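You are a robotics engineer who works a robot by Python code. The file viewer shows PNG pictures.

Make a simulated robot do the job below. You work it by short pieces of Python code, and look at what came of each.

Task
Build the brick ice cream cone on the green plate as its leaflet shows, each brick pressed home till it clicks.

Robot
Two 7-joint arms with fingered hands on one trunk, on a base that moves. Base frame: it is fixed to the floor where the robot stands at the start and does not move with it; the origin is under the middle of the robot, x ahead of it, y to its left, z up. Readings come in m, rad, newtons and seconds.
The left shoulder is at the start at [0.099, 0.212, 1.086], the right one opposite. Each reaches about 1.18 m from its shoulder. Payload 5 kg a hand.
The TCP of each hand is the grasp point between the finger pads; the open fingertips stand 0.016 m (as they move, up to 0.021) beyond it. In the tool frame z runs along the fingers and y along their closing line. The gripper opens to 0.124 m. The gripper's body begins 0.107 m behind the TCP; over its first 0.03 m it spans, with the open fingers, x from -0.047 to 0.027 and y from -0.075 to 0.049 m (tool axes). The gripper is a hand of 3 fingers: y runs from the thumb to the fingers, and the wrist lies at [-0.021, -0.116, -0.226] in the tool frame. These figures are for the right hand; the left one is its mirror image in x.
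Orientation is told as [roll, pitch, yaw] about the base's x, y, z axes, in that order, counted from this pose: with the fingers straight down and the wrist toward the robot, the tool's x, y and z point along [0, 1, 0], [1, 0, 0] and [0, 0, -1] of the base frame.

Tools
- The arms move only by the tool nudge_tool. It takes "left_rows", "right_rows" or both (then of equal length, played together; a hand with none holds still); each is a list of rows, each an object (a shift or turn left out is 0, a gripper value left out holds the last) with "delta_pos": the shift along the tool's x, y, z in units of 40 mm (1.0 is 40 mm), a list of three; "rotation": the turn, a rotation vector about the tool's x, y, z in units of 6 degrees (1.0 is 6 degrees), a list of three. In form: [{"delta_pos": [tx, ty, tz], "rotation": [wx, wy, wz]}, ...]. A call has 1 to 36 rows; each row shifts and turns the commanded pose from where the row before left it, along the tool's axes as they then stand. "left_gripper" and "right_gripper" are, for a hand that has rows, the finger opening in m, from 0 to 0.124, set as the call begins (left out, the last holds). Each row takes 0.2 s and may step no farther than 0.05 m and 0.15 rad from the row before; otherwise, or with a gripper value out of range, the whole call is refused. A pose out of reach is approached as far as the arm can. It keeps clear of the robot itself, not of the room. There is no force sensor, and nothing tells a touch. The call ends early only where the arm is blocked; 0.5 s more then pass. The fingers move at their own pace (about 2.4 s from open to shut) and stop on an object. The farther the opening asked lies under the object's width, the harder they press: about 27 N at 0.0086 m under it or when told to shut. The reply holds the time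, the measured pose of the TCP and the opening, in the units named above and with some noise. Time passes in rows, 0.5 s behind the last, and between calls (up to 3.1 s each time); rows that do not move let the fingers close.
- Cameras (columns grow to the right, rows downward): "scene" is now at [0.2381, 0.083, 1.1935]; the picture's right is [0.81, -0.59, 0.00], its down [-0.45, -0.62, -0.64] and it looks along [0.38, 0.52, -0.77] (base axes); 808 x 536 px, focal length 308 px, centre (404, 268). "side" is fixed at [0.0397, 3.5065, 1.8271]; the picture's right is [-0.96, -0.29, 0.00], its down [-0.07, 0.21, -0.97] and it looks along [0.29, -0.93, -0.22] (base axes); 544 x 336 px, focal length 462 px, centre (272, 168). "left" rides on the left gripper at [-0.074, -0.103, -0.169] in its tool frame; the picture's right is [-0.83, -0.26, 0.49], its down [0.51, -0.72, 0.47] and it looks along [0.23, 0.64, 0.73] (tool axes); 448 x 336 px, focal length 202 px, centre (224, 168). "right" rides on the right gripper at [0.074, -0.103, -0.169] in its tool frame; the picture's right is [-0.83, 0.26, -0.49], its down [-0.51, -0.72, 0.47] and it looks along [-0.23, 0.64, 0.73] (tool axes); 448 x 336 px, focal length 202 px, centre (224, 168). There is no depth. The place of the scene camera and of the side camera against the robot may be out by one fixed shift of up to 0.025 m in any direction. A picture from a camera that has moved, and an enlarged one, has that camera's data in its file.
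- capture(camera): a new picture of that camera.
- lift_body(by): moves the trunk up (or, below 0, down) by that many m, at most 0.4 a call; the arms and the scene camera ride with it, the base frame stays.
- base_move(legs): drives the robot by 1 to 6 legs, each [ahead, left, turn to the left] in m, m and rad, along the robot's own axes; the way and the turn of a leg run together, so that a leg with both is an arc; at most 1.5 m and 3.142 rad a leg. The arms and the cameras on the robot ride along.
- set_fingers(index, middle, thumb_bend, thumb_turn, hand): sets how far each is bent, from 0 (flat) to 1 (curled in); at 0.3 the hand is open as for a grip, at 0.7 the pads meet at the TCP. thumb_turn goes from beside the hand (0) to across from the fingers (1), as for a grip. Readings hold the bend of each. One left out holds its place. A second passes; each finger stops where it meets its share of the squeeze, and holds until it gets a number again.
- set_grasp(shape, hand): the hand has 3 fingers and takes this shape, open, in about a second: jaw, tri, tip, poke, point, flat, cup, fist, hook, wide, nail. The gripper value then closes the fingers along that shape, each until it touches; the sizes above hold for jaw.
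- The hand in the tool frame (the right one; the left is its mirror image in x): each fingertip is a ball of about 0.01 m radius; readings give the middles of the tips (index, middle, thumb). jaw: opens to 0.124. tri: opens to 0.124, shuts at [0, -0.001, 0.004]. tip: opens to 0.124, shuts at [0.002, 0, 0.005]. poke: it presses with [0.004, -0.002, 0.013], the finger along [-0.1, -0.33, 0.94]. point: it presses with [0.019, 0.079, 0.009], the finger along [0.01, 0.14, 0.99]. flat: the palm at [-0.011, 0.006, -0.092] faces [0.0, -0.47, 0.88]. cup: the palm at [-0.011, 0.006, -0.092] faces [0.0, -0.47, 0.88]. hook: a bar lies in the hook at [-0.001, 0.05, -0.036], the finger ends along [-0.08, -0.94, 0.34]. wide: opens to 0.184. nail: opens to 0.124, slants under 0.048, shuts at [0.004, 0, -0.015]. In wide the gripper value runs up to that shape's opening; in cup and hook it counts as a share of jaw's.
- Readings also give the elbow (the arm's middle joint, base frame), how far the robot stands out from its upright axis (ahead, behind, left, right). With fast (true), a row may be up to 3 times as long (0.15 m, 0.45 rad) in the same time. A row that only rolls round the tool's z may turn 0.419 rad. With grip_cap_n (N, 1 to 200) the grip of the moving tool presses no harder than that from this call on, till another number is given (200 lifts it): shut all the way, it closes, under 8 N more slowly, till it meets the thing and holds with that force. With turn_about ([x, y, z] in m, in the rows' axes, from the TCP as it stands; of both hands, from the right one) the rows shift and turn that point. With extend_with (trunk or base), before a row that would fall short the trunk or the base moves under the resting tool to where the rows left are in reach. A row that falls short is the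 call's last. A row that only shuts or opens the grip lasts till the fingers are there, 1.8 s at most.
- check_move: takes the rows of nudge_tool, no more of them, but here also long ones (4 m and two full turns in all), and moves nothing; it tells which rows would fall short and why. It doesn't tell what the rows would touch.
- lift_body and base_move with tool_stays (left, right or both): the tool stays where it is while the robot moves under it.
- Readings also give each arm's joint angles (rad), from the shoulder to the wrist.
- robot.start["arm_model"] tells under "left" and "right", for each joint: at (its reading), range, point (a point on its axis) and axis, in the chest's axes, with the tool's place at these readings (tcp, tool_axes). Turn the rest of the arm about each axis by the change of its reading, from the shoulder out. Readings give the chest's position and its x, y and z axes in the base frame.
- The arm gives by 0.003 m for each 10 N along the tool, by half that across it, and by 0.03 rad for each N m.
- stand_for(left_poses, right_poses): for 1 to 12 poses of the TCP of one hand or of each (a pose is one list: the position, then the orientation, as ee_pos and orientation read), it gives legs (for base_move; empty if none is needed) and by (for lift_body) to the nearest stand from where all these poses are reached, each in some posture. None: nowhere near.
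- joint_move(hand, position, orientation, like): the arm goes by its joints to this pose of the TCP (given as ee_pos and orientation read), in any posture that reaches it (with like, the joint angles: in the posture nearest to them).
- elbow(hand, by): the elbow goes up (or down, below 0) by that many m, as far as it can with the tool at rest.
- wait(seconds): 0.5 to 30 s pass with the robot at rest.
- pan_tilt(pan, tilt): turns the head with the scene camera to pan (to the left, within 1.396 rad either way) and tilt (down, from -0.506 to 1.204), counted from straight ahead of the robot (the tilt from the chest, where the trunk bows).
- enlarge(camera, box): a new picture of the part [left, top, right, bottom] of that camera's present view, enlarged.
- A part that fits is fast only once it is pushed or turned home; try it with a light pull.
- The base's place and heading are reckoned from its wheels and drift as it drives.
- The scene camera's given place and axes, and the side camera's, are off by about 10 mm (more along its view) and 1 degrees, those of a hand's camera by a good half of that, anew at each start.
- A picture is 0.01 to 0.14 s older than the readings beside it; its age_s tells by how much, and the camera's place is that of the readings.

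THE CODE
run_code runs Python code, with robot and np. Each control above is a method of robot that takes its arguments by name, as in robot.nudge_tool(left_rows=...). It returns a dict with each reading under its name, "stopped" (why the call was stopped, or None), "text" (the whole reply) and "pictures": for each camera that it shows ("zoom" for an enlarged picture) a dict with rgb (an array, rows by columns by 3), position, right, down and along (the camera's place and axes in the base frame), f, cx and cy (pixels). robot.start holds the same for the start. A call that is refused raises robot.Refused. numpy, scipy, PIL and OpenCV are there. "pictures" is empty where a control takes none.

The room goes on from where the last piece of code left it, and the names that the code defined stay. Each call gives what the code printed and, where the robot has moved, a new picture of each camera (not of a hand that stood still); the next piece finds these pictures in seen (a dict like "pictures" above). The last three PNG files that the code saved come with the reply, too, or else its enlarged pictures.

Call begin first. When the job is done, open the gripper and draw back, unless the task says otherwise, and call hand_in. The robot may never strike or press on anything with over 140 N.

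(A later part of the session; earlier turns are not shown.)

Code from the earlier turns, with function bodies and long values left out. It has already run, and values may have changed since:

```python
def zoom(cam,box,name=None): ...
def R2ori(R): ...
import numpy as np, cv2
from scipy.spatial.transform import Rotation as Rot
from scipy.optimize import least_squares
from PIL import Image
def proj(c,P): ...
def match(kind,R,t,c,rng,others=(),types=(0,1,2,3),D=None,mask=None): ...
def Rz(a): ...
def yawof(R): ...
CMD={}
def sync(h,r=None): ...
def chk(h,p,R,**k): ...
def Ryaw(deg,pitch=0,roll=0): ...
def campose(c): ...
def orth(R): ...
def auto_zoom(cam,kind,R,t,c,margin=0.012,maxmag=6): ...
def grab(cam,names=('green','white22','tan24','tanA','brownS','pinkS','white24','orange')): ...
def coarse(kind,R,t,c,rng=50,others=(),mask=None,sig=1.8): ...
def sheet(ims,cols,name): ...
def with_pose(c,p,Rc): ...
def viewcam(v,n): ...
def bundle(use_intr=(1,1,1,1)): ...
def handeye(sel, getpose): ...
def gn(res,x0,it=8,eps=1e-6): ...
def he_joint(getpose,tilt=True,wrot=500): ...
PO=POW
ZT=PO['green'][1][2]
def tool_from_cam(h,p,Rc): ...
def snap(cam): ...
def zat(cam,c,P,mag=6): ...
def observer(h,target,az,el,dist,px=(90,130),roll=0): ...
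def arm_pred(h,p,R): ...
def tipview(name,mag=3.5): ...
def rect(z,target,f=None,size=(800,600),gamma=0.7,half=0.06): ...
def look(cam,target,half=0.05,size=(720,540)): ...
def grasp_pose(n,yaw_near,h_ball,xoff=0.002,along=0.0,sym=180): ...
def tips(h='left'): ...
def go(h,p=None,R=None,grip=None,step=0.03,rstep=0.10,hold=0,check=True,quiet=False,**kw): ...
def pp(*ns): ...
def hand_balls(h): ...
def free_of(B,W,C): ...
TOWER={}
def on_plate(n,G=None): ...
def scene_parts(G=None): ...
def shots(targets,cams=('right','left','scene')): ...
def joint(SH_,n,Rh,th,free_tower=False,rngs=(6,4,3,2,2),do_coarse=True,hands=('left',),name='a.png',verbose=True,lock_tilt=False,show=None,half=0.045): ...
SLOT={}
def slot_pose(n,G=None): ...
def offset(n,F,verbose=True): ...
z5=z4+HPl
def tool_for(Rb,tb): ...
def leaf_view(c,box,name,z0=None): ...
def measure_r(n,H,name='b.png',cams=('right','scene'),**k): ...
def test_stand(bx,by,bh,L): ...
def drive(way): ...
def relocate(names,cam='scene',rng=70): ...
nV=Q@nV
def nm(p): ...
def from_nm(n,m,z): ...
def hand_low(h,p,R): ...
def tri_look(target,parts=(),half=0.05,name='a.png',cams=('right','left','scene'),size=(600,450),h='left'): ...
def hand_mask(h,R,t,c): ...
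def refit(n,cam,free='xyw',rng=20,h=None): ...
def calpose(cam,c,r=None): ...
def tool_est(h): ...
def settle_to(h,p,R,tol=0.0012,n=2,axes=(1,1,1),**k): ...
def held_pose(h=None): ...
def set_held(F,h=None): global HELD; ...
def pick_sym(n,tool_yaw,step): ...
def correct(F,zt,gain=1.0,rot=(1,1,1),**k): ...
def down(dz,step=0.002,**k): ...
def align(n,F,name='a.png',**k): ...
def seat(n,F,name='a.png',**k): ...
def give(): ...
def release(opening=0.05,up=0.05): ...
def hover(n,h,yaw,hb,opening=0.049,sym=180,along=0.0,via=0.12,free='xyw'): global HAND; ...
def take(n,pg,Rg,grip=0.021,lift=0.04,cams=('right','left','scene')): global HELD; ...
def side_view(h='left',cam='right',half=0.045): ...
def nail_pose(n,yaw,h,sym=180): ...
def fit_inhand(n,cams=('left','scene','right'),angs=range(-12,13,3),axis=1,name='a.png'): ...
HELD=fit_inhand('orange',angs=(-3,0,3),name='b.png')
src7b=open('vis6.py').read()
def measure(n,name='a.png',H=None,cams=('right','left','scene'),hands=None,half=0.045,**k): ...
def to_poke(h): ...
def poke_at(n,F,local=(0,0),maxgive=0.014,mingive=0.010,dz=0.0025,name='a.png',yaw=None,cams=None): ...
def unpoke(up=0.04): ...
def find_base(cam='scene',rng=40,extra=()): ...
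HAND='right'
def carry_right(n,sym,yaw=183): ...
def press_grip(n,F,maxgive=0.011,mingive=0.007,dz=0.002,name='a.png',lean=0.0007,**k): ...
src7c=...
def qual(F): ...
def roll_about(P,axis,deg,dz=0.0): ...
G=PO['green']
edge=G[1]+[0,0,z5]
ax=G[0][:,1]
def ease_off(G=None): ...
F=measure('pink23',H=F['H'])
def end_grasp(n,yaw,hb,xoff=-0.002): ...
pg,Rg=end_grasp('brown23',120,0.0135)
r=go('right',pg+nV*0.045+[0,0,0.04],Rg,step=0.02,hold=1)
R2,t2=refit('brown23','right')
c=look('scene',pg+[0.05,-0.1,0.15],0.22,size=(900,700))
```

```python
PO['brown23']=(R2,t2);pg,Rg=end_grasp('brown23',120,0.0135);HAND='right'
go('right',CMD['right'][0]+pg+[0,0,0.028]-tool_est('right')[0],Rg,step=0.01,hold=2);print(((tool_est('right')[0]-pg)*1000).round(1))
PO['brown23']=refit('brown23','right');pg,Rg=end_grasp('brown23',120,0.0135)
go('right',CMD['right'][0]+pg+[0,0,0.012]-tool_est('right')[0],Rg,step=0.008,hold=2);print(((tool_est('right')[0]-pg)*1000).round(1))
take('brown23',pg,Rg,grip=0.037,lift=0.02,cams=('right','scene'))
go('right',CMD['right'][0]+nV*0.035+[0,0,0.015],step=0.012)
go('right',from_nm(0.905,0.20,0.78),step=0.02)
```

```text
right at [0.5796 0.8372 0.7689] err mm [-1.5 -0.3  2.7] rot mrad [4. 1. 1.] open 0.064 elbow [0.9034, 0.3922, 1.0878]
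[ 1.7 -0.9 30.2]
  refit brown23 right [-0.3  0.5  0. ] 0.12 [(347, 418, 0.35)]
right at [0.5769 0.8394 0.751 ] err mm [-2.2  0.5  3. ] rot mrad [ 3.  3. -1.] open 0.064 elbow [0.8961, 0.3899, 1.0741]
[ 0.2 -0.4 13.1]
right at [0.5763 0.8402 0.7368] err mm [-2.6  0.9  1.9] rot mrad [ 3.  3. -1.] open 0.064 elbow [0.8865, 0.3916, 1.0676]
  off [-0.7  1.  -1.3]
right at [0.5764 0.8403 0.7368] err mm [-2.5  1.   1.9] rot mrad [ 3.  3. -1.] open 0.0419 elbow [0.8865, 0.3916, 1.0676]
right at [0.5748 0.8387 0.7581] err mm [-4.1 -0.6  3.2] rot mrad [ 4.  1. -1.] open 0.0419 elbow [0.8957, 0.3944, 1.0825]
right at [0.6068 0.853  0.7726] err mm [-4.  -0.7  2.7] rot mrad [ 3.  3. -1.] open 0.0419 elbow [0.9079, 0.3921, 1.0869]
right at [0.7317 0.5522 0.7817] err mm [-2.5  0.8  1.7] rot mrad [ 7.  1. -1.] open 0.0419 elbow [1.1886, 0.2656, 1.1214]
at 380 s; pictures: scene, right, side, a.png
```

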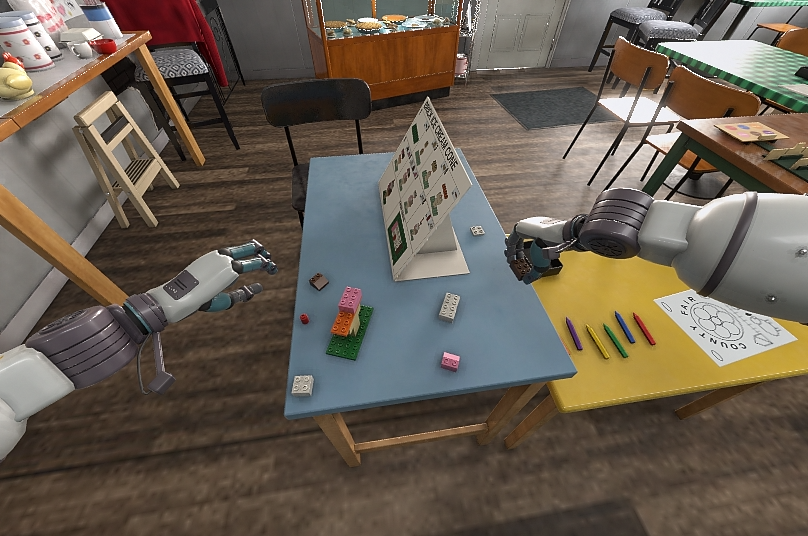

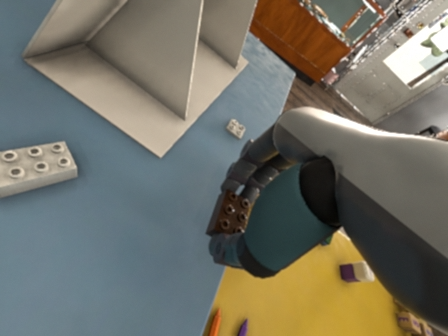

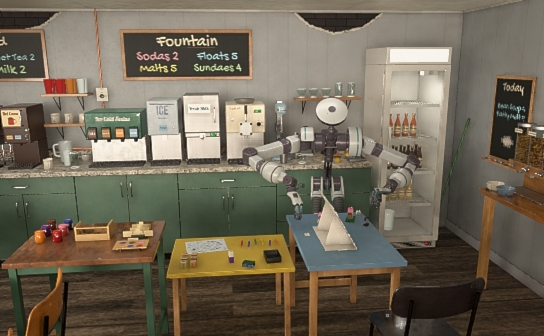

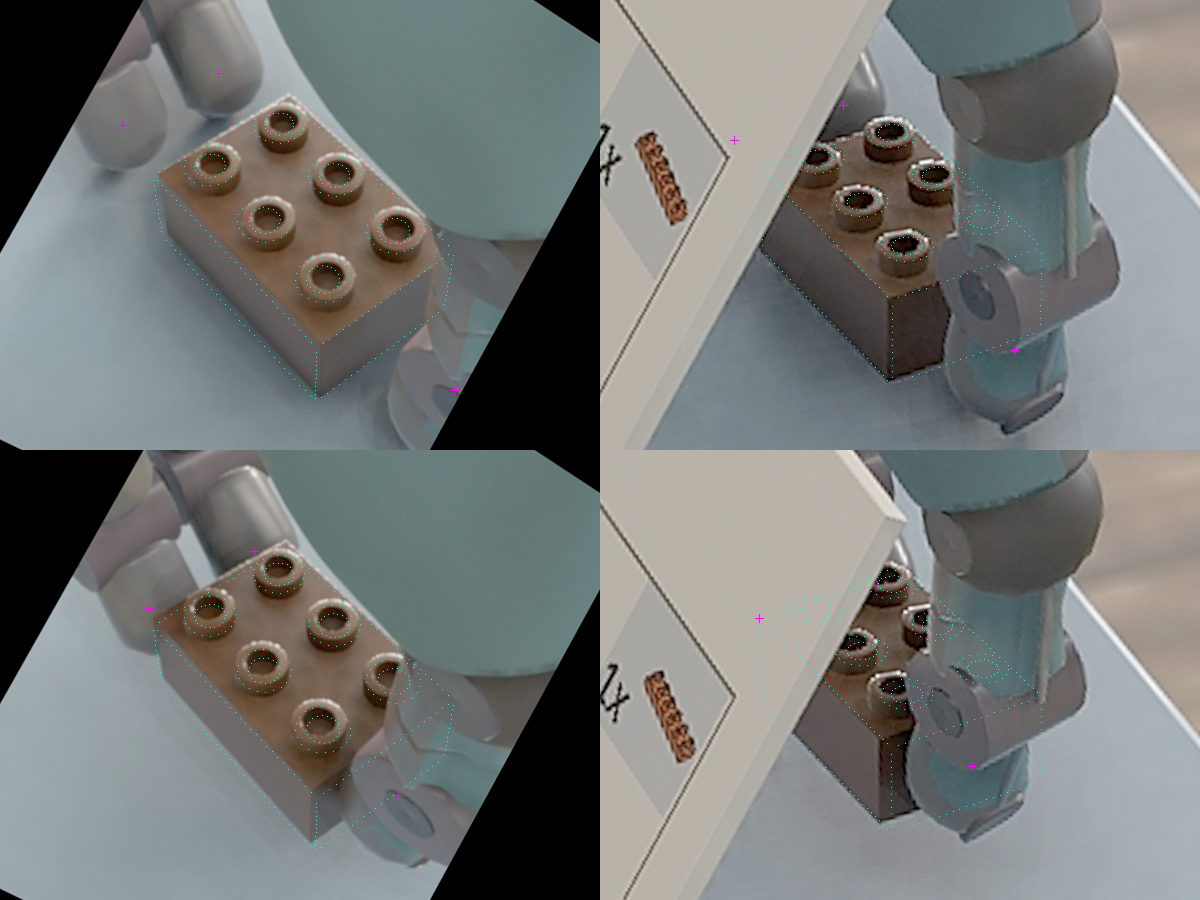

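```python
HELD=fit_inhand('brown23',cams=('right','scene'),angs=(0,),name=None)
Rb=Rz(np.radians(105-180) if abs(yawof(PO['brown23'][0]))<np.pi/2 else np.radians(105));tb=from_nm(0.86,0.12,ZT)
pt_,Rt_=tool_for(Rb,tb);print(np.degrees(R2ori(Rt_)))
go('right',pt_+[0,0,0.03],Rt_,step=0.02);go('right',pt_+[0,0,0.005],step=0.008,hold=2)
dz=tool_est('right')[0][2]-pt_[2];down(dz+0.0007);print(give())
PO['brown23']=(Rz(yawof(held_pose()[0])),np.r_[held_pose()[1][:2],ZT])
go('right',grip=0.066,hold=3);go('right',CMD['right'][0]+[0,0,0.05],step=0.012,hold=1)
PO['brown23']=refit('brown23','right')
pg,Rg=grasp_pose('brown23',195,0.0135,xoff=0.0015)
go('right',pg+[0,0,0.05],Rg,grip=0.047);settle_to('right',pg+[0,0,0.024],Rg,step=0.012,n=1)
PO['brown23']=refit('brown23','right');pg,Rg=grasp_pose('brown23',195,0.0135,xoff=0.0015)
take('brown23',pg,Rg,lift=0.05,cams=('right','scene'))
```

```text
in hand 0 [(257, 289, 0.32)] shift in tool mm [-1.   1.7  0.1] turn in tool deg [-0.  -0.3  1.1]
[  0.3038  -0.192  106.0947]
right at [0.7217 0.4588 0.7703] err mm [-1.8 -0.   3.7] rot mrad [7. 5. 7.] open 0.0419 elbow [1.1939, 0.245, 1.099]
right at [0.7203 0.4599 0.7436] err mm [-3.2  1.1  2. ] rot mrad [ 4.  3. -2.] open 0.0419 elbow [1.1904, 0.2506, 1.0865]
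right at [0.7216 0.4587 0.7363] err mm [-1.9 -0.1  2.5] rot mrad [ 4.  1. -3.] open 0.0418 elbow [1.1876, 0.2494, 1.0825]
0.002338491216491212
right at [0.7215 0.4587 0.7359] err mm [-2.  -0.1  2.1] rot mrad [ 4.  1. -3.] open 0.0666 elbow [1.1898, 0.2482, 1.0803]
right at [0.719  0.4595 0.7868] err mm [-4.5  0.7  3. ] rot mrad [ 2.  3. -3.] open 0.0666 elbow [1.1914, 0.2505, 1.1026]
  refit brown23 right [-1.   0.9  0. ] 0.68 [(365, 406, 0.42)]
right at [0.7196 0.4634 0.7905] err mm [-3.2  0.4  2.8] rot mrad [ 4. -2.  4.] open 0.0481 elbow [1.1804, 0.2728, 1.1306]
right at [0.7197 0.4636 0.7635] err mm [-3.1  0.6  1.8] rot mrad [ 3. -3.  2.] open 0.0481 elbow [1.1722, 0.2775, 1.124]
   trimmed [ 4.  -1.1 -1.8] -> [ 0.1 -0.1 -0. ]
  refit brown23 right [-0.1 -1.4  0. ] 0.07 [(339, 376, 0.28)]
right at [0.7224 0.4626 0.7375] err mm [-4.2  2.   1.5] rot mrad [ 3. -3.  1.] open 0.0481 elbow [1.171, 0.2786, 1.1136]
  off [-0.7  1.1  0.2]
right at [0.7223 0.4623 0.7372] err mm [-4.3  1.7  1.2] rot mrad [ 5. -2.  1.] open 0.0274 elbow [1.171, 0.2786, 1.1136]
right at [0.7251 0.4628 0.7899] err mm [-1.5  2.2  3.9] rot mrad [ 5. -3.  1.] open 0.027 elbow [1.1791, 0.2711, 1.133]
at 398 s; pictures: scene, right, side, a.png
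```

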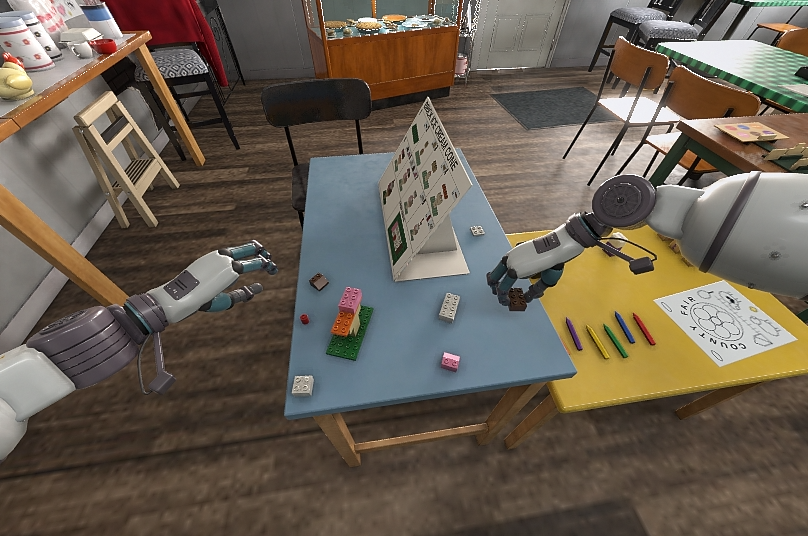

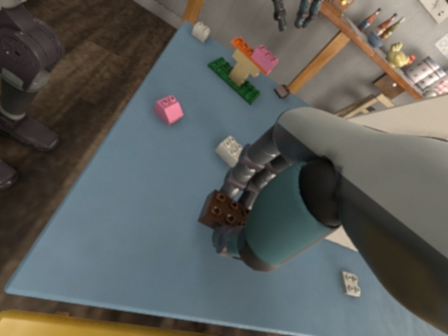

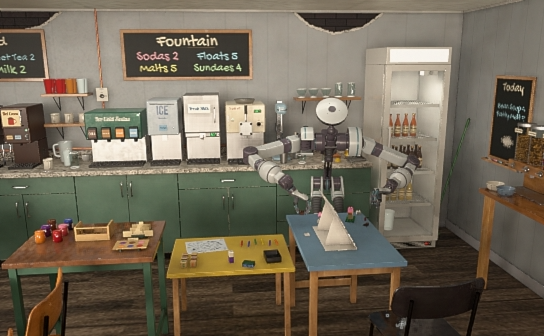

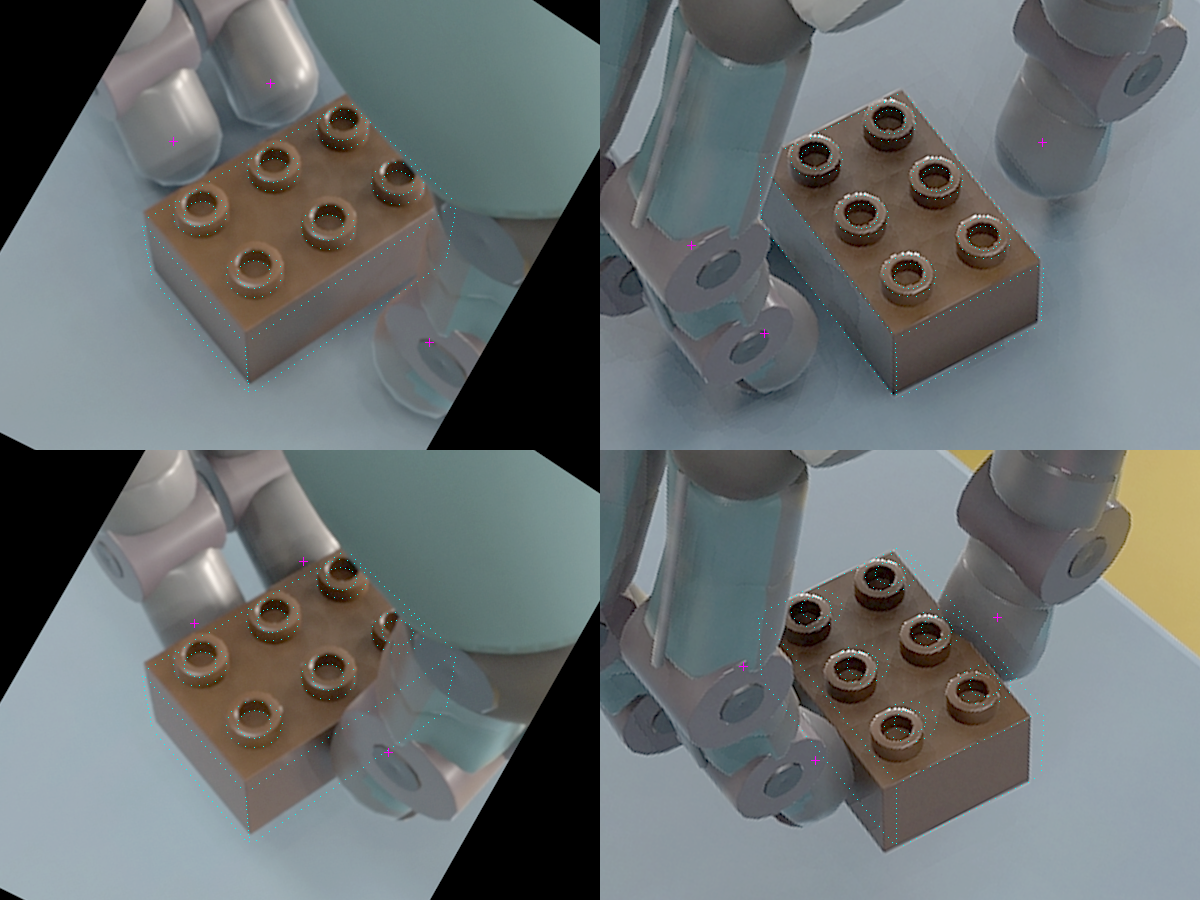

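```python
def carry_right(n,sym,side=0.0,yaw=183,via=(0.86,0.09),clear=0.035):
    print('  yaw off',pick_sym(n,yaw,sym))
    Rs,ts=slot_pose(n);pt_,Rt_=tool_for(Rs,ts+[0,0,0.011]+PO['green'][0][:,0]*side)
    if via: go('right',from_nm(via[0],via[1],pt_[2]+clear),Rt_,step=0.025)
    go('right',pt_+[0,0,clear],Rt_,step=0.025,hold=2)
    e=CMD['right'][0]-tool_est('right')[0];go('right',pt_+e*[1,1,0],Rt_,step=0.01,hold=2)
def correct_side(F,zt,side,**k):
    F2=dict(F);F2['d']=F['d']-F['G'][0][:,0]*side;return correct(F2,zt,**k)
HELD=fit_inhand('brown23',cams=('right','scene'),angs=(0,),name=None)
carry_right('brown23',180,side=0.007)
F=measure('brown23');set_held(F);PO['green']=F['G']
correct_side(F,0.007,0.002);F=measure('brown23');set_held(F)
```

```text
in hand 0 [(269, 288, 0.25)] shift in tool mm [-1.3  1.  -0.7] turn in tool deg [ 0.3 -0.4  0.8]
  yaw off 1.1904482903440794
right at [0.7351 0.4341 0.8557] err mm [-3.3  1.5  2.4] rot mrad [ 1. -7.  2.] open 0.027 elbow [1.2169, 0.2334, 1.1639]
right at [0.3982 0.295  0.8525] err mm [-3.3  0.6 -0.8] rot mrad [ 3. -2.  1.] open 0.0279 elbow [0.9486, 0.3953, 1.1294]
right at [0.401  0.2957 0.8175] err mm [-3.8  2.  -0.8] rot mrad [ 3. -2.  3.] open 0.0284 elbow [0.9501, 0.3919, 1.1138]
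  fit {'rS': '1195/1418', 'rH': '503/567', 'lS': '1654/2114', 'lH': '278/415', 'sS': '2268/2374', 'sH': '697/724'} plate moved mm [-0.39 -0.67] deg 0.01
  brown23 offset mm (x,y,z) [ 1.11 -5.55 10.97] turn deg [-0.02 -0.22  0.85]
right at [0.4016 0.2974 0.8134] err mm [-2.3  0.2 -0.9] rot mrad [ 1. -4.  2.] open 0.0284 elbow [0.9489, 0.3921, 1.1062]
  fit {'rS': '1225/1439', 'rH': '502/558', 'lS': '1502/1904', 'lH': '347/484', 'sS': '2160/2300', 'sH': '678/712'} plate moved mm [0.66 0.38] deg -0.06
  brown23 offset mm (x,y,z) [ 0.43 -3.04  7.41] turn deg [ 0.42 -0.5  -0.41]
at 405 s; pictures: scene, right, side, a.png
```

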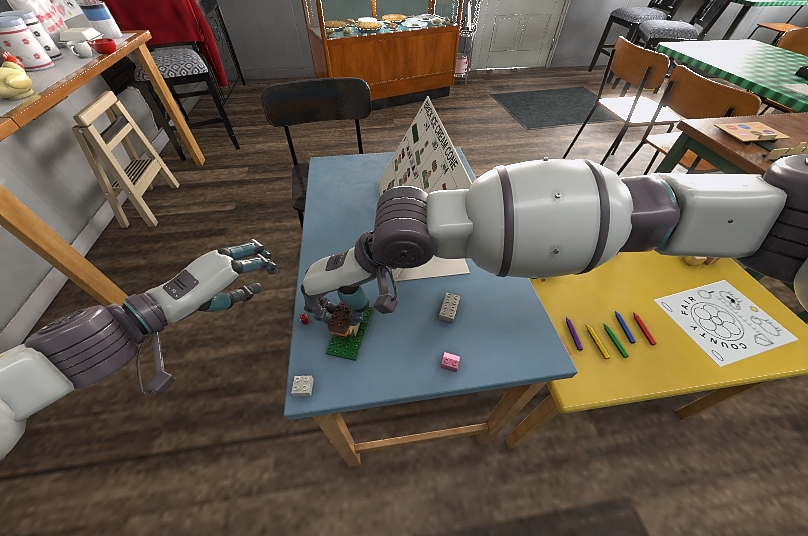

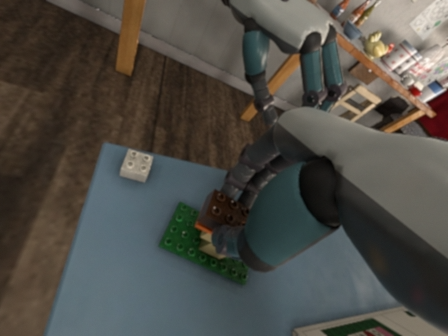

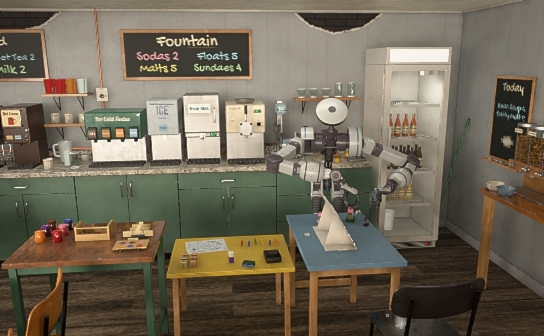

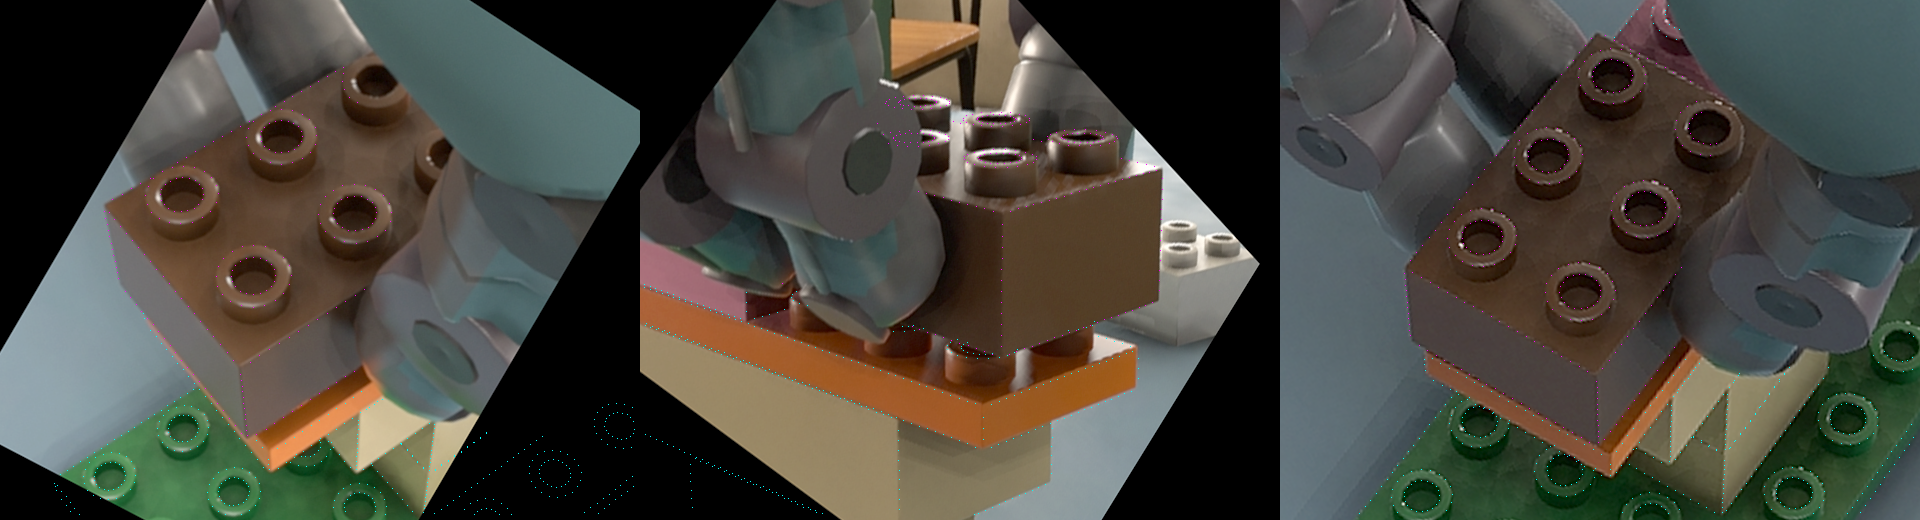

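```python
correct_side(F,0.006,0.0007,rot=(0.6,0.6,0.6));F=measure('brown23');set_held(F)
F=align('brown23',F);F=seat('brown23',F)
if F['d'][2]<0.0036 and np.linalg.norm(F['d'][:2])<0.0004:
    PO['green']=F['G'];F=press_grip('brown23',F,dz=0.0018,maxgive=0.0105,mingive=0.009,name='b.png')
```

```text
right at [0.3995 0.3007 0.8126] err mm [-4.1  1.1 -0.3] rot mrad [ 3. -3.  1.] open 0.0284 elbow [0.9502, 0.3913, 1.1063]
  fit {'rS': '1209/1496', 'rH': '507/577', 'lS': '1497/1853', 'lH': '370/516', 'sS': '2240/2392', 'sH': '711/728'} plate moved mm [-0.02  0.64] deg -0.08
  brown23 offset mm (x,y,z) [-0.62 -0.85  5.  ] turn deg [ 0.11 -0.02 -0.34]
  fit {'rS': '1203/1499', 'rH': '515/568', 'lS': '1532/1923', 'lH': '368/509', 'sS': '2261/2408', 'sH': '702/728'} plate moved mm [ 0.23 -0.4 ] deg 0.01
  brown23 offset mm (x,y,z) [0.02 0.27 6.13] turn deg [ 0.15 -0.01 -0.4 ]
  fit {'rS': '1204/1477', 'rH': '489/568', 'lS': '1494/1847', 'lH': '368/499', 'sS': '2142/2286', 'sH': '707/732'} plate moved mm [ 0.26 -0.22] deg 0.02
  brown23 offset mm (x,y,z) [ 0.26 -0.66  5.  ] turn deg [ 0.2  -0.04 -0.41]
  fit {'rS': '1191/1485', 'rH': '520/577', 'lS': '1481/1865', 'lH': '372/522', 'sS': '2248/2390', 'sH': '706/730'} plate moved mm [-0.11 -0.48] deg 0.02
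  brown23 offset mm (x,y,z) [-0.95  0.14  4.81] turn deg [ 0.13  0.36 -0.35]
  fit {'rS': '1208/1517', 'rH': '530/596', 'lS': '1481/1896', 'lH': '342/517', 'sS': '2264/2420', 'sH': '717/744'} plate moved mm [-0.07 -0.08] deg 0.04
  brown23 offset mm (x,y,z) [ 0.51 -0.59  6.03] turn deg [0.15 0.31 0.05]
  fit {'rS': '1219/1511', 'rH': '507/572', 'lS': '1482/1859', 'lH': '369/520', 'sS': '2267/2414', 'sH': '706/726'} plate moved mm [ 0.06 -0.27] deg 0.01
  brown23 offset mm (x,y,z) [0.13 0.74 4.74] turn deg [0.05 0.28 0.12]
  fit {'rS': '1206/1504', 'rH': '515/580', 'lS': '1517/1893', 'lH': '350/507', 'sS': '2232/2382', 'sH': '704/730'} plate moved mm [0.2  0.12] deg 0.01
  brown23 offset mm (x,y,z) [ 0.45 -0.15  5.88] turn deg [0.15 0.27 0.05]
  fit {'rS': '1215/1507', 'rH': '527/584', 'lS': '1460/1851', 'lH': '351/517', 'sS': '2211/2370', 'sH': '709/736'} plate moved mm [0.47 0.27] deg 0.02
  brown23 offset mm (x,y,z) [ 0.43 -0.12  4.86] turn deg [0.14 0.29 0.08]
right at [0.4001 0.3016 0.8106] err mm [-3.3  1.   0.7] rot mrad [ 3. -3.  1.] open 0.0281 elbow [0.9524, 0.387, 1.1045]
  fit {'rS': '1198/1494', 'rH': '510/568', 'lS': '1500/1872', 'lH': '374/521', 'sS': '2225/2360', 'sH': '698/724'} plate moved mm [ 0.23 -0.12] deg 0.12
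  brown23 offset mm (x,y,z) [-0.06  0.28  3.64] turn deg [-0.22  0.27  0.12]
right at [0.3998 0.3011 0.8108] err mm [-3.6  0.7  1.9] rot mrad [ 3. -3. -1.] open 0.0281 elbow [0.9508, 0.3909, 1.1041]
  fit {'rS': '1218/1502', 'rH': '508/572', 'lS': '1479/1862', 'lH': '372/513', 'sS': '2228/2354', 'sH': '700/728'} plate moved mm [-0.51 -0.61] deg 0.11
  brown23 offset mm (x,y,z) [-0.07  0.3   3.46] turn deg [-0.19  0.18  0.15]
right at [0.3998 0.3012 0.8106] err mm [-3.7  1.   2.7] rot mrad [ 5. -1. -1.] open 0.0281 elbow [0.9508, 0.3909, 1.1041]
  fit {'rS': '1227/1504', 'rH': '514/574', 'lS': '1483/1860', 'lH': '380/512', 'sS': '2224/2350', 'sH': '699/728'} plate moved mm [-0.6  -0.59] deg 0.10
  brown23 offset mm (x,y,z) [-0.06  0.27  3.28] turn deg [-0.38 -0.04  0.1 ]
  seated
  brown23 offset mm (x,y,z) [-0.01  0.07  3.05] turn deg [-0.25  0.2   0.17]
   hand-cmd [-3.4  1.   3.9] slip 0.1 mm, plate [0.4 0.2] {'r': '0.86', 'l': '0.85', 's': '0.96'}
  brown23 offset mm (x,y,z) [-0.01 -0.07  2.95] turn deg [-0.21  0.06  0.22]
   hand-cmd [-3.5  1.   5.4] slip 0.3 mm, plate [0.6 0.3] {'r': '0.86', 'l': '0.85', 's': '0.96'}
  brown23 offset mm (x,y,z) [ 0.04 -0.11  2.79] turn deg [-0.01  0.31  0.05]
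   hand-cmd [-4.4  0.8  5.9] slip 0.7 mm, plate [0.2 0.2] {'r': '0.85', 'l': '0.84', 's': '0.96'}
  brown23 offset mm (x,y,z) [ 0.02 -0.3   2.12] turn deg [-0.57  0.55  0.07]
   hand-cmd [-3.8  0.7  7.4] slip 0.6 mm, plate [0.4 0.2] {'r': '0.81', 'l': '0.75', 's': '0.93'}
  brown23 offset mm (x,y,z) [ 0.03 -0.28  0.4 ] turn deg [-0.13  0.24 -0.07]
   hand-cmd [-3.3  0.3  7.8] slip 0.7 mm, plate [ 0.7 -0. ] {'r': '0.83', 'l': '0.71', 's': '0.94'}
  brown23 offset mm (x,y,z) [-0.02 -0.31  0.06] turn deg [ 0.86  0.15 -0.16]
   hand-cmd [-5.   0.6  9. ] slip 0.8 mm, plate [0.  0.2] {'r': '0.80', 'l': '0.72', 's': '0.92'}
  brown23 offset mm (x,y,z) [-0.02 -0.4  -0.02] turn deg [ 0.91  0.19 -0.2 ]
   hand-cmd [-5.1  0.4 10.5] slip 0.9 mm, plate [0.  0.3] {'r': '0.81', 'l': '0.70', 's': '0.90'}
at 416 s; pictures: scene, right, side, a.png, b.png
```

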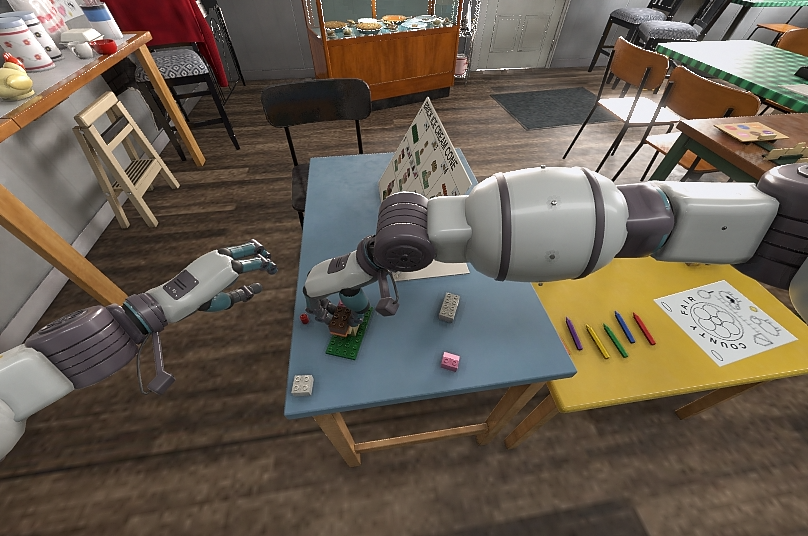

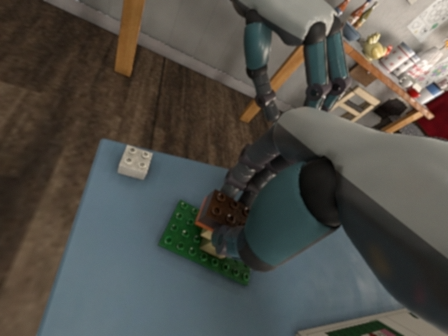

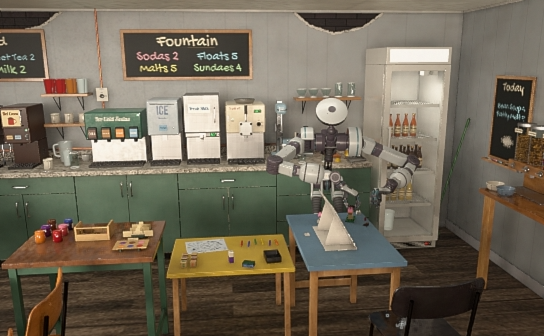

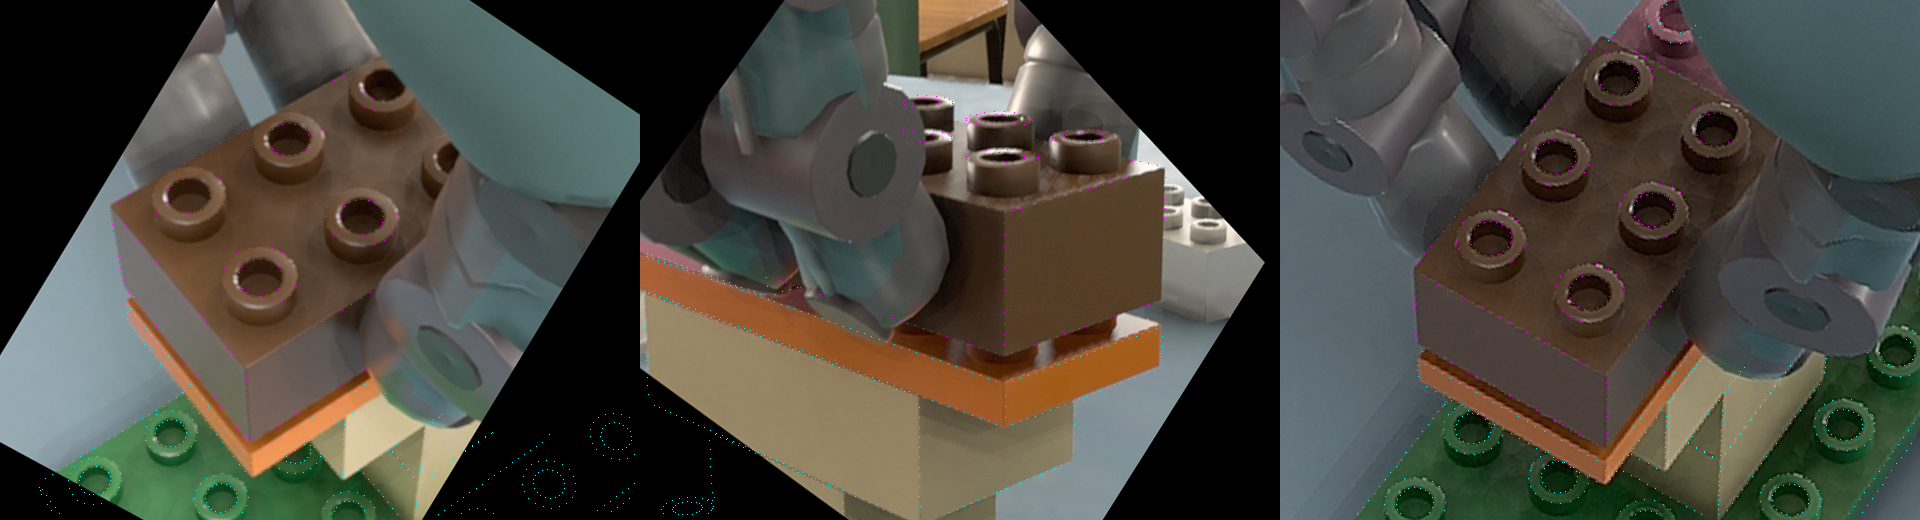

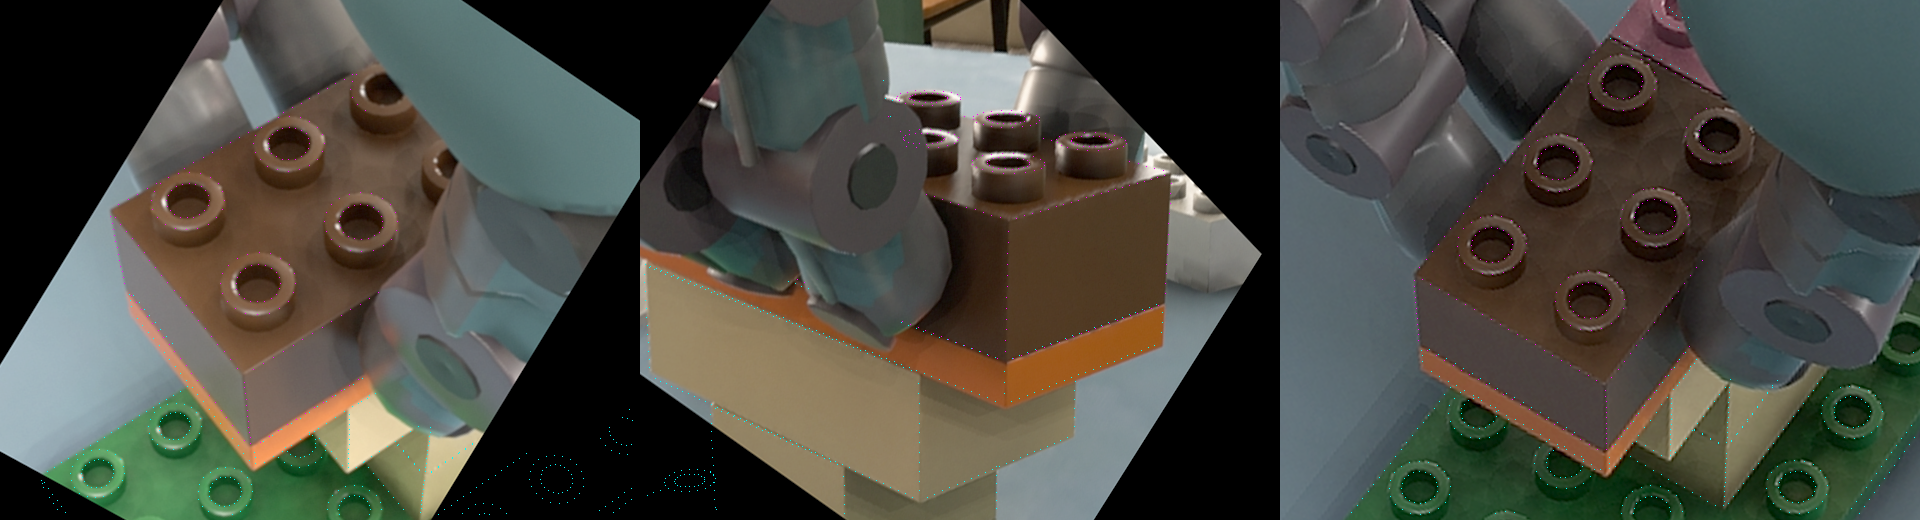

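```python
release(up=0.06)
TOWER['brown23']=SLOT['brown23']
def survey(name='a.png',cams=('right','left','scene'),hands=('right','left'),half=0.075,pic_only=False):
    G=PO['green'];top=max(TOWER[n][1][2] for n in TOWER)+0.02
    S_=shots([(G[1]+[0,0,top/2],half),(G[1]+[0,0,top-0.02],0.05),(G[1]+[0,0,0.03],0.035),(G[1]+[0,0,0.008],0.06)],cams=cams)
    F=joint(S_,None,None,None,name=None,hands=hands);PO['green']=F['G'];G=F['G']
    Z=[with_pose(z,*F['CP'][s['cam']]) for s in S_ for z in s['z']];B=np.vstack([hand_balls(h) for h in hands])
    parts=scene_parts();names=['green']+list(TOWER);out={}
    for j,n in enumerate(names):
        k,R,t=parts[j];oth=[p for i,p in enumerate(parts) if i!=j];R1,t1=R,t
        for rng in(4,3,2):
            M=[match(k,R1,t1,c,rng,oth,mask=lambda P,K,c=c:free_of(B,P@R1.T+t1,np.array(c['position']))) for c in Z]
            def res(x):
                R2=Rot.from_rotvec(x[3:]*0.02).as_matrix()@R1;t2=t1+x[:3]*0.001
                return np.concatenate([((proj(c,m[1]@R2.T+t2)-m[2])*m[3]).sum(1) for c,m in zip(Z,M)]+[x*0.05])
            s=least_squares(res,np.full(6,1e-3),loss='cauchy',f_scale=0.7,x_scale=1.0,method='trf');s=least_squares(res,s.x+0.3,loss='cauchy',f_scale=0.7)
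            R1=Rot.from_rotvec(s.x[3:]*0.02).as_matrix()@R1;t1=t1+s.x[:3]*0.001
        out[n]=(R1,t1);print('  %-8s'%n,'mm',(G[0].T@(t1-t)*1000).round(2),'deg',np.degrees(G[0].T@Rot.from_matrix(R1@R.T).as_rotvec()).round(2),int((np.abs(s.fun)<1).sum()),'/',sum(m[4] for m in M))
    sheet([rect(with_pose(s['z'][0],*F['CP'][s['cam']]),G[1]+[0,0,top/2],half=half,size=(640,700))['rgb'] for s in S_ if s['z']],3,name)
    return out
out=survey()
```

```text
right at [0.4013 0.3022 0.864 ] err mm [-2.2  2.  -1. ] rot mrad [ 6. -3. -2.] open 0.051 elbow [0.9538, 0.3935, 1.1373]
  fit {'rS': '4080/5270', 'lS': '2204/6653', 'sS': '7167/7645'} plate moved mm [1.8  2.12] deg 0.05
  green    mm [0.01 0.04 0.11] deg [-0.22 -0.16  0.06] 7212 / 9125
  tanA     mm [0.11 0.1  0.03] deg [ 0.7  -0.58  0.05] 702 / 1036
  tanB     mm [-0.19 -0.13  0.3 ] deg [-0.65  0.83  0.12] 394 / 856
  tan24    mm [0.08 0.23 0.33] deg [ 0.69 -0.06 -0.1 ] 516 / 1092
  orange   mm [-0.22 -0.09 -0.87] deg [ 2.25 -0.11 -0.03] 946 / 1535
  pink23   mm [ 0.23 -0.17 -0.08] deg [-0.28 -0.58  0.39] 1152 / 1830
  brown23  mm [-0.14 -0.06 -0.06] deg [-0.23  0.56 -0.17] 3128 / 4119
at 421 s; pictures: scene, right, side, a.png
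```

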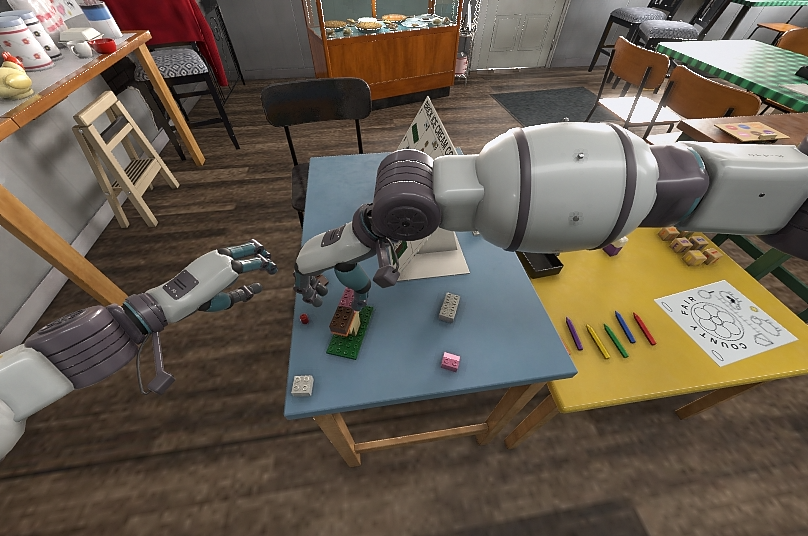

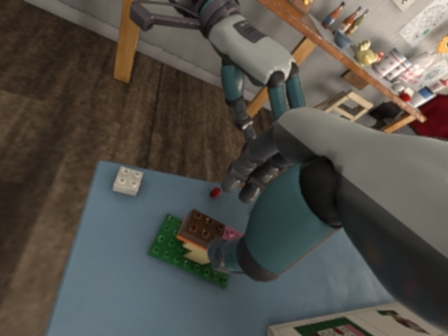

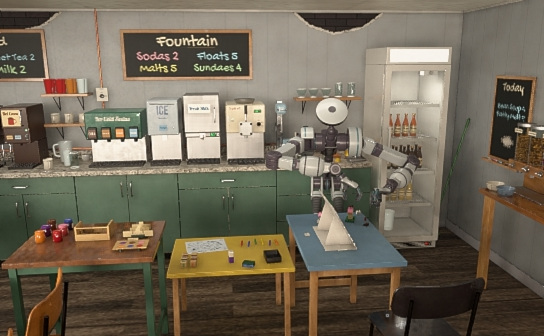

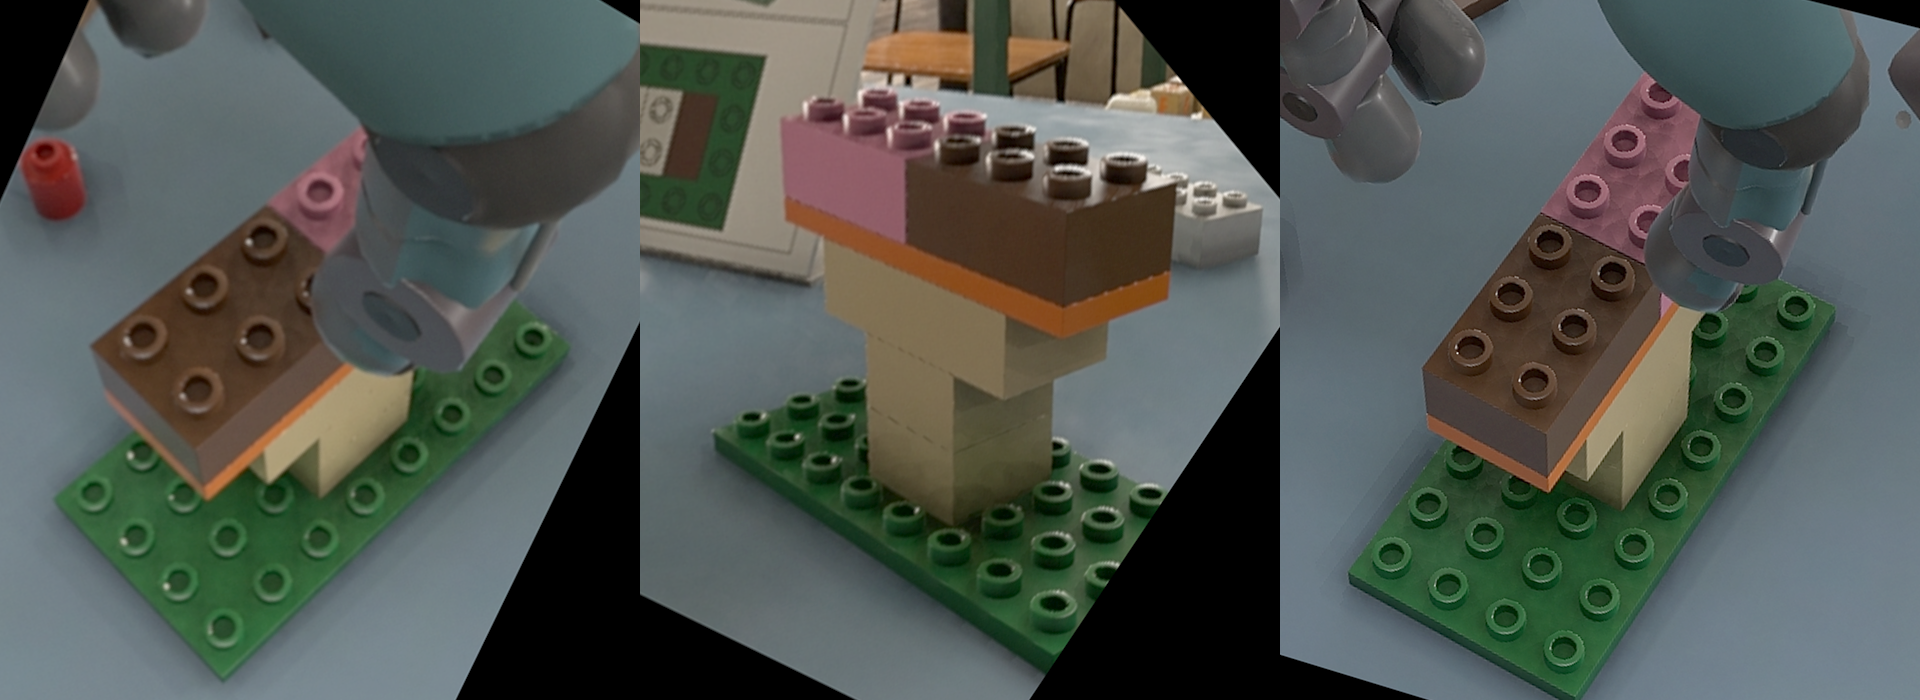

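```python
go('right',CMD['right'][0]+[0.06,-0.01,0.03])
pR,RR_=observer('right',PO['green'][1]+[0,0,0.06],152,17,0.28,px=(90,130),roll=-42);print(nm(pR),[nm(x).tolist() for x in hand_low('right',pR,RR_)])
go('right',from_nm(0.72,0.11,0.89),RR_,grip=0.03);go('right',pR,RR_,hold=2)
find_base(rng=12)
out=survey()
```

```text
right at [0.4606 0.2923 0.8948] err mm [-2.9  2.1 -0.2] rot mrad [ 5.  0. -3.] open 0.051 elbow [1.016, 0.3764, 1.1603]
[0.684 0.127 0.834] [[0.696, 0.113, 0.81], [0.708, 0.076, 0.821], [0.717, 0.033, 0.848], [0.672, -0.082, 0.861], [0.772, -0.098, 0.915], [0.663, 0.145, 0.849], [0.685, 0.154, 0.856]]
right at [0.5981 0.3942 0.8908] err mm [-4.5  0.9  0.8] rot mrad [ 3. -1.  2.] open 0.0296 elbow [1.2126, 0.1913, 1.0192]
right at [0.5597 0.3959 0.8343] err mm [-3.4  1.9 -0. ] rot mrad [ 3. -1.  2.] open 0.0296 elbow [1.1729, 0.2009, 0.9674]
  base moved [-0.8 -0.2  0. ] deg 0.11 [(1015, 1062, 0.21)]
  fit {'rS': '4564/6570', 'lS': '5061/6678', 'sS': '8608/9231'} plate moved mm [ 1.13 -0.25] deg -0.17
  green    mm [ 0.04  0.03 -0.02] deg [-0.01 -0.27  0.06] 8474 / 9470
  tanA     mm [-0.09 -0.04 -0.15] deg [0.1  0.2  0.04] 997 / 1138
  tanB     mm [-0.15 -0.1   0.34] deg [-0.74  0.73  0.02] 783 / 1016
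  tan24    mm [-0.06  0.07  0.27] deg [ 0.24  0.64 -0.09] 1386 / 1522
  orange   mm [-0.06  0.01  0.29] deg [ 0.16  0.49 -0.12] 1702 / 1921
  pink23   mm [-0.13  0.04  0.36] deg [-0.23  0.83 -0.06] 3073 / 3721
  brown23  mm [-0.18  0.01 -0.16] deg [-0.01  0.52 -0.21] 3093 / 3715
at 426 s; pictures: scene, right, side, a.png
```

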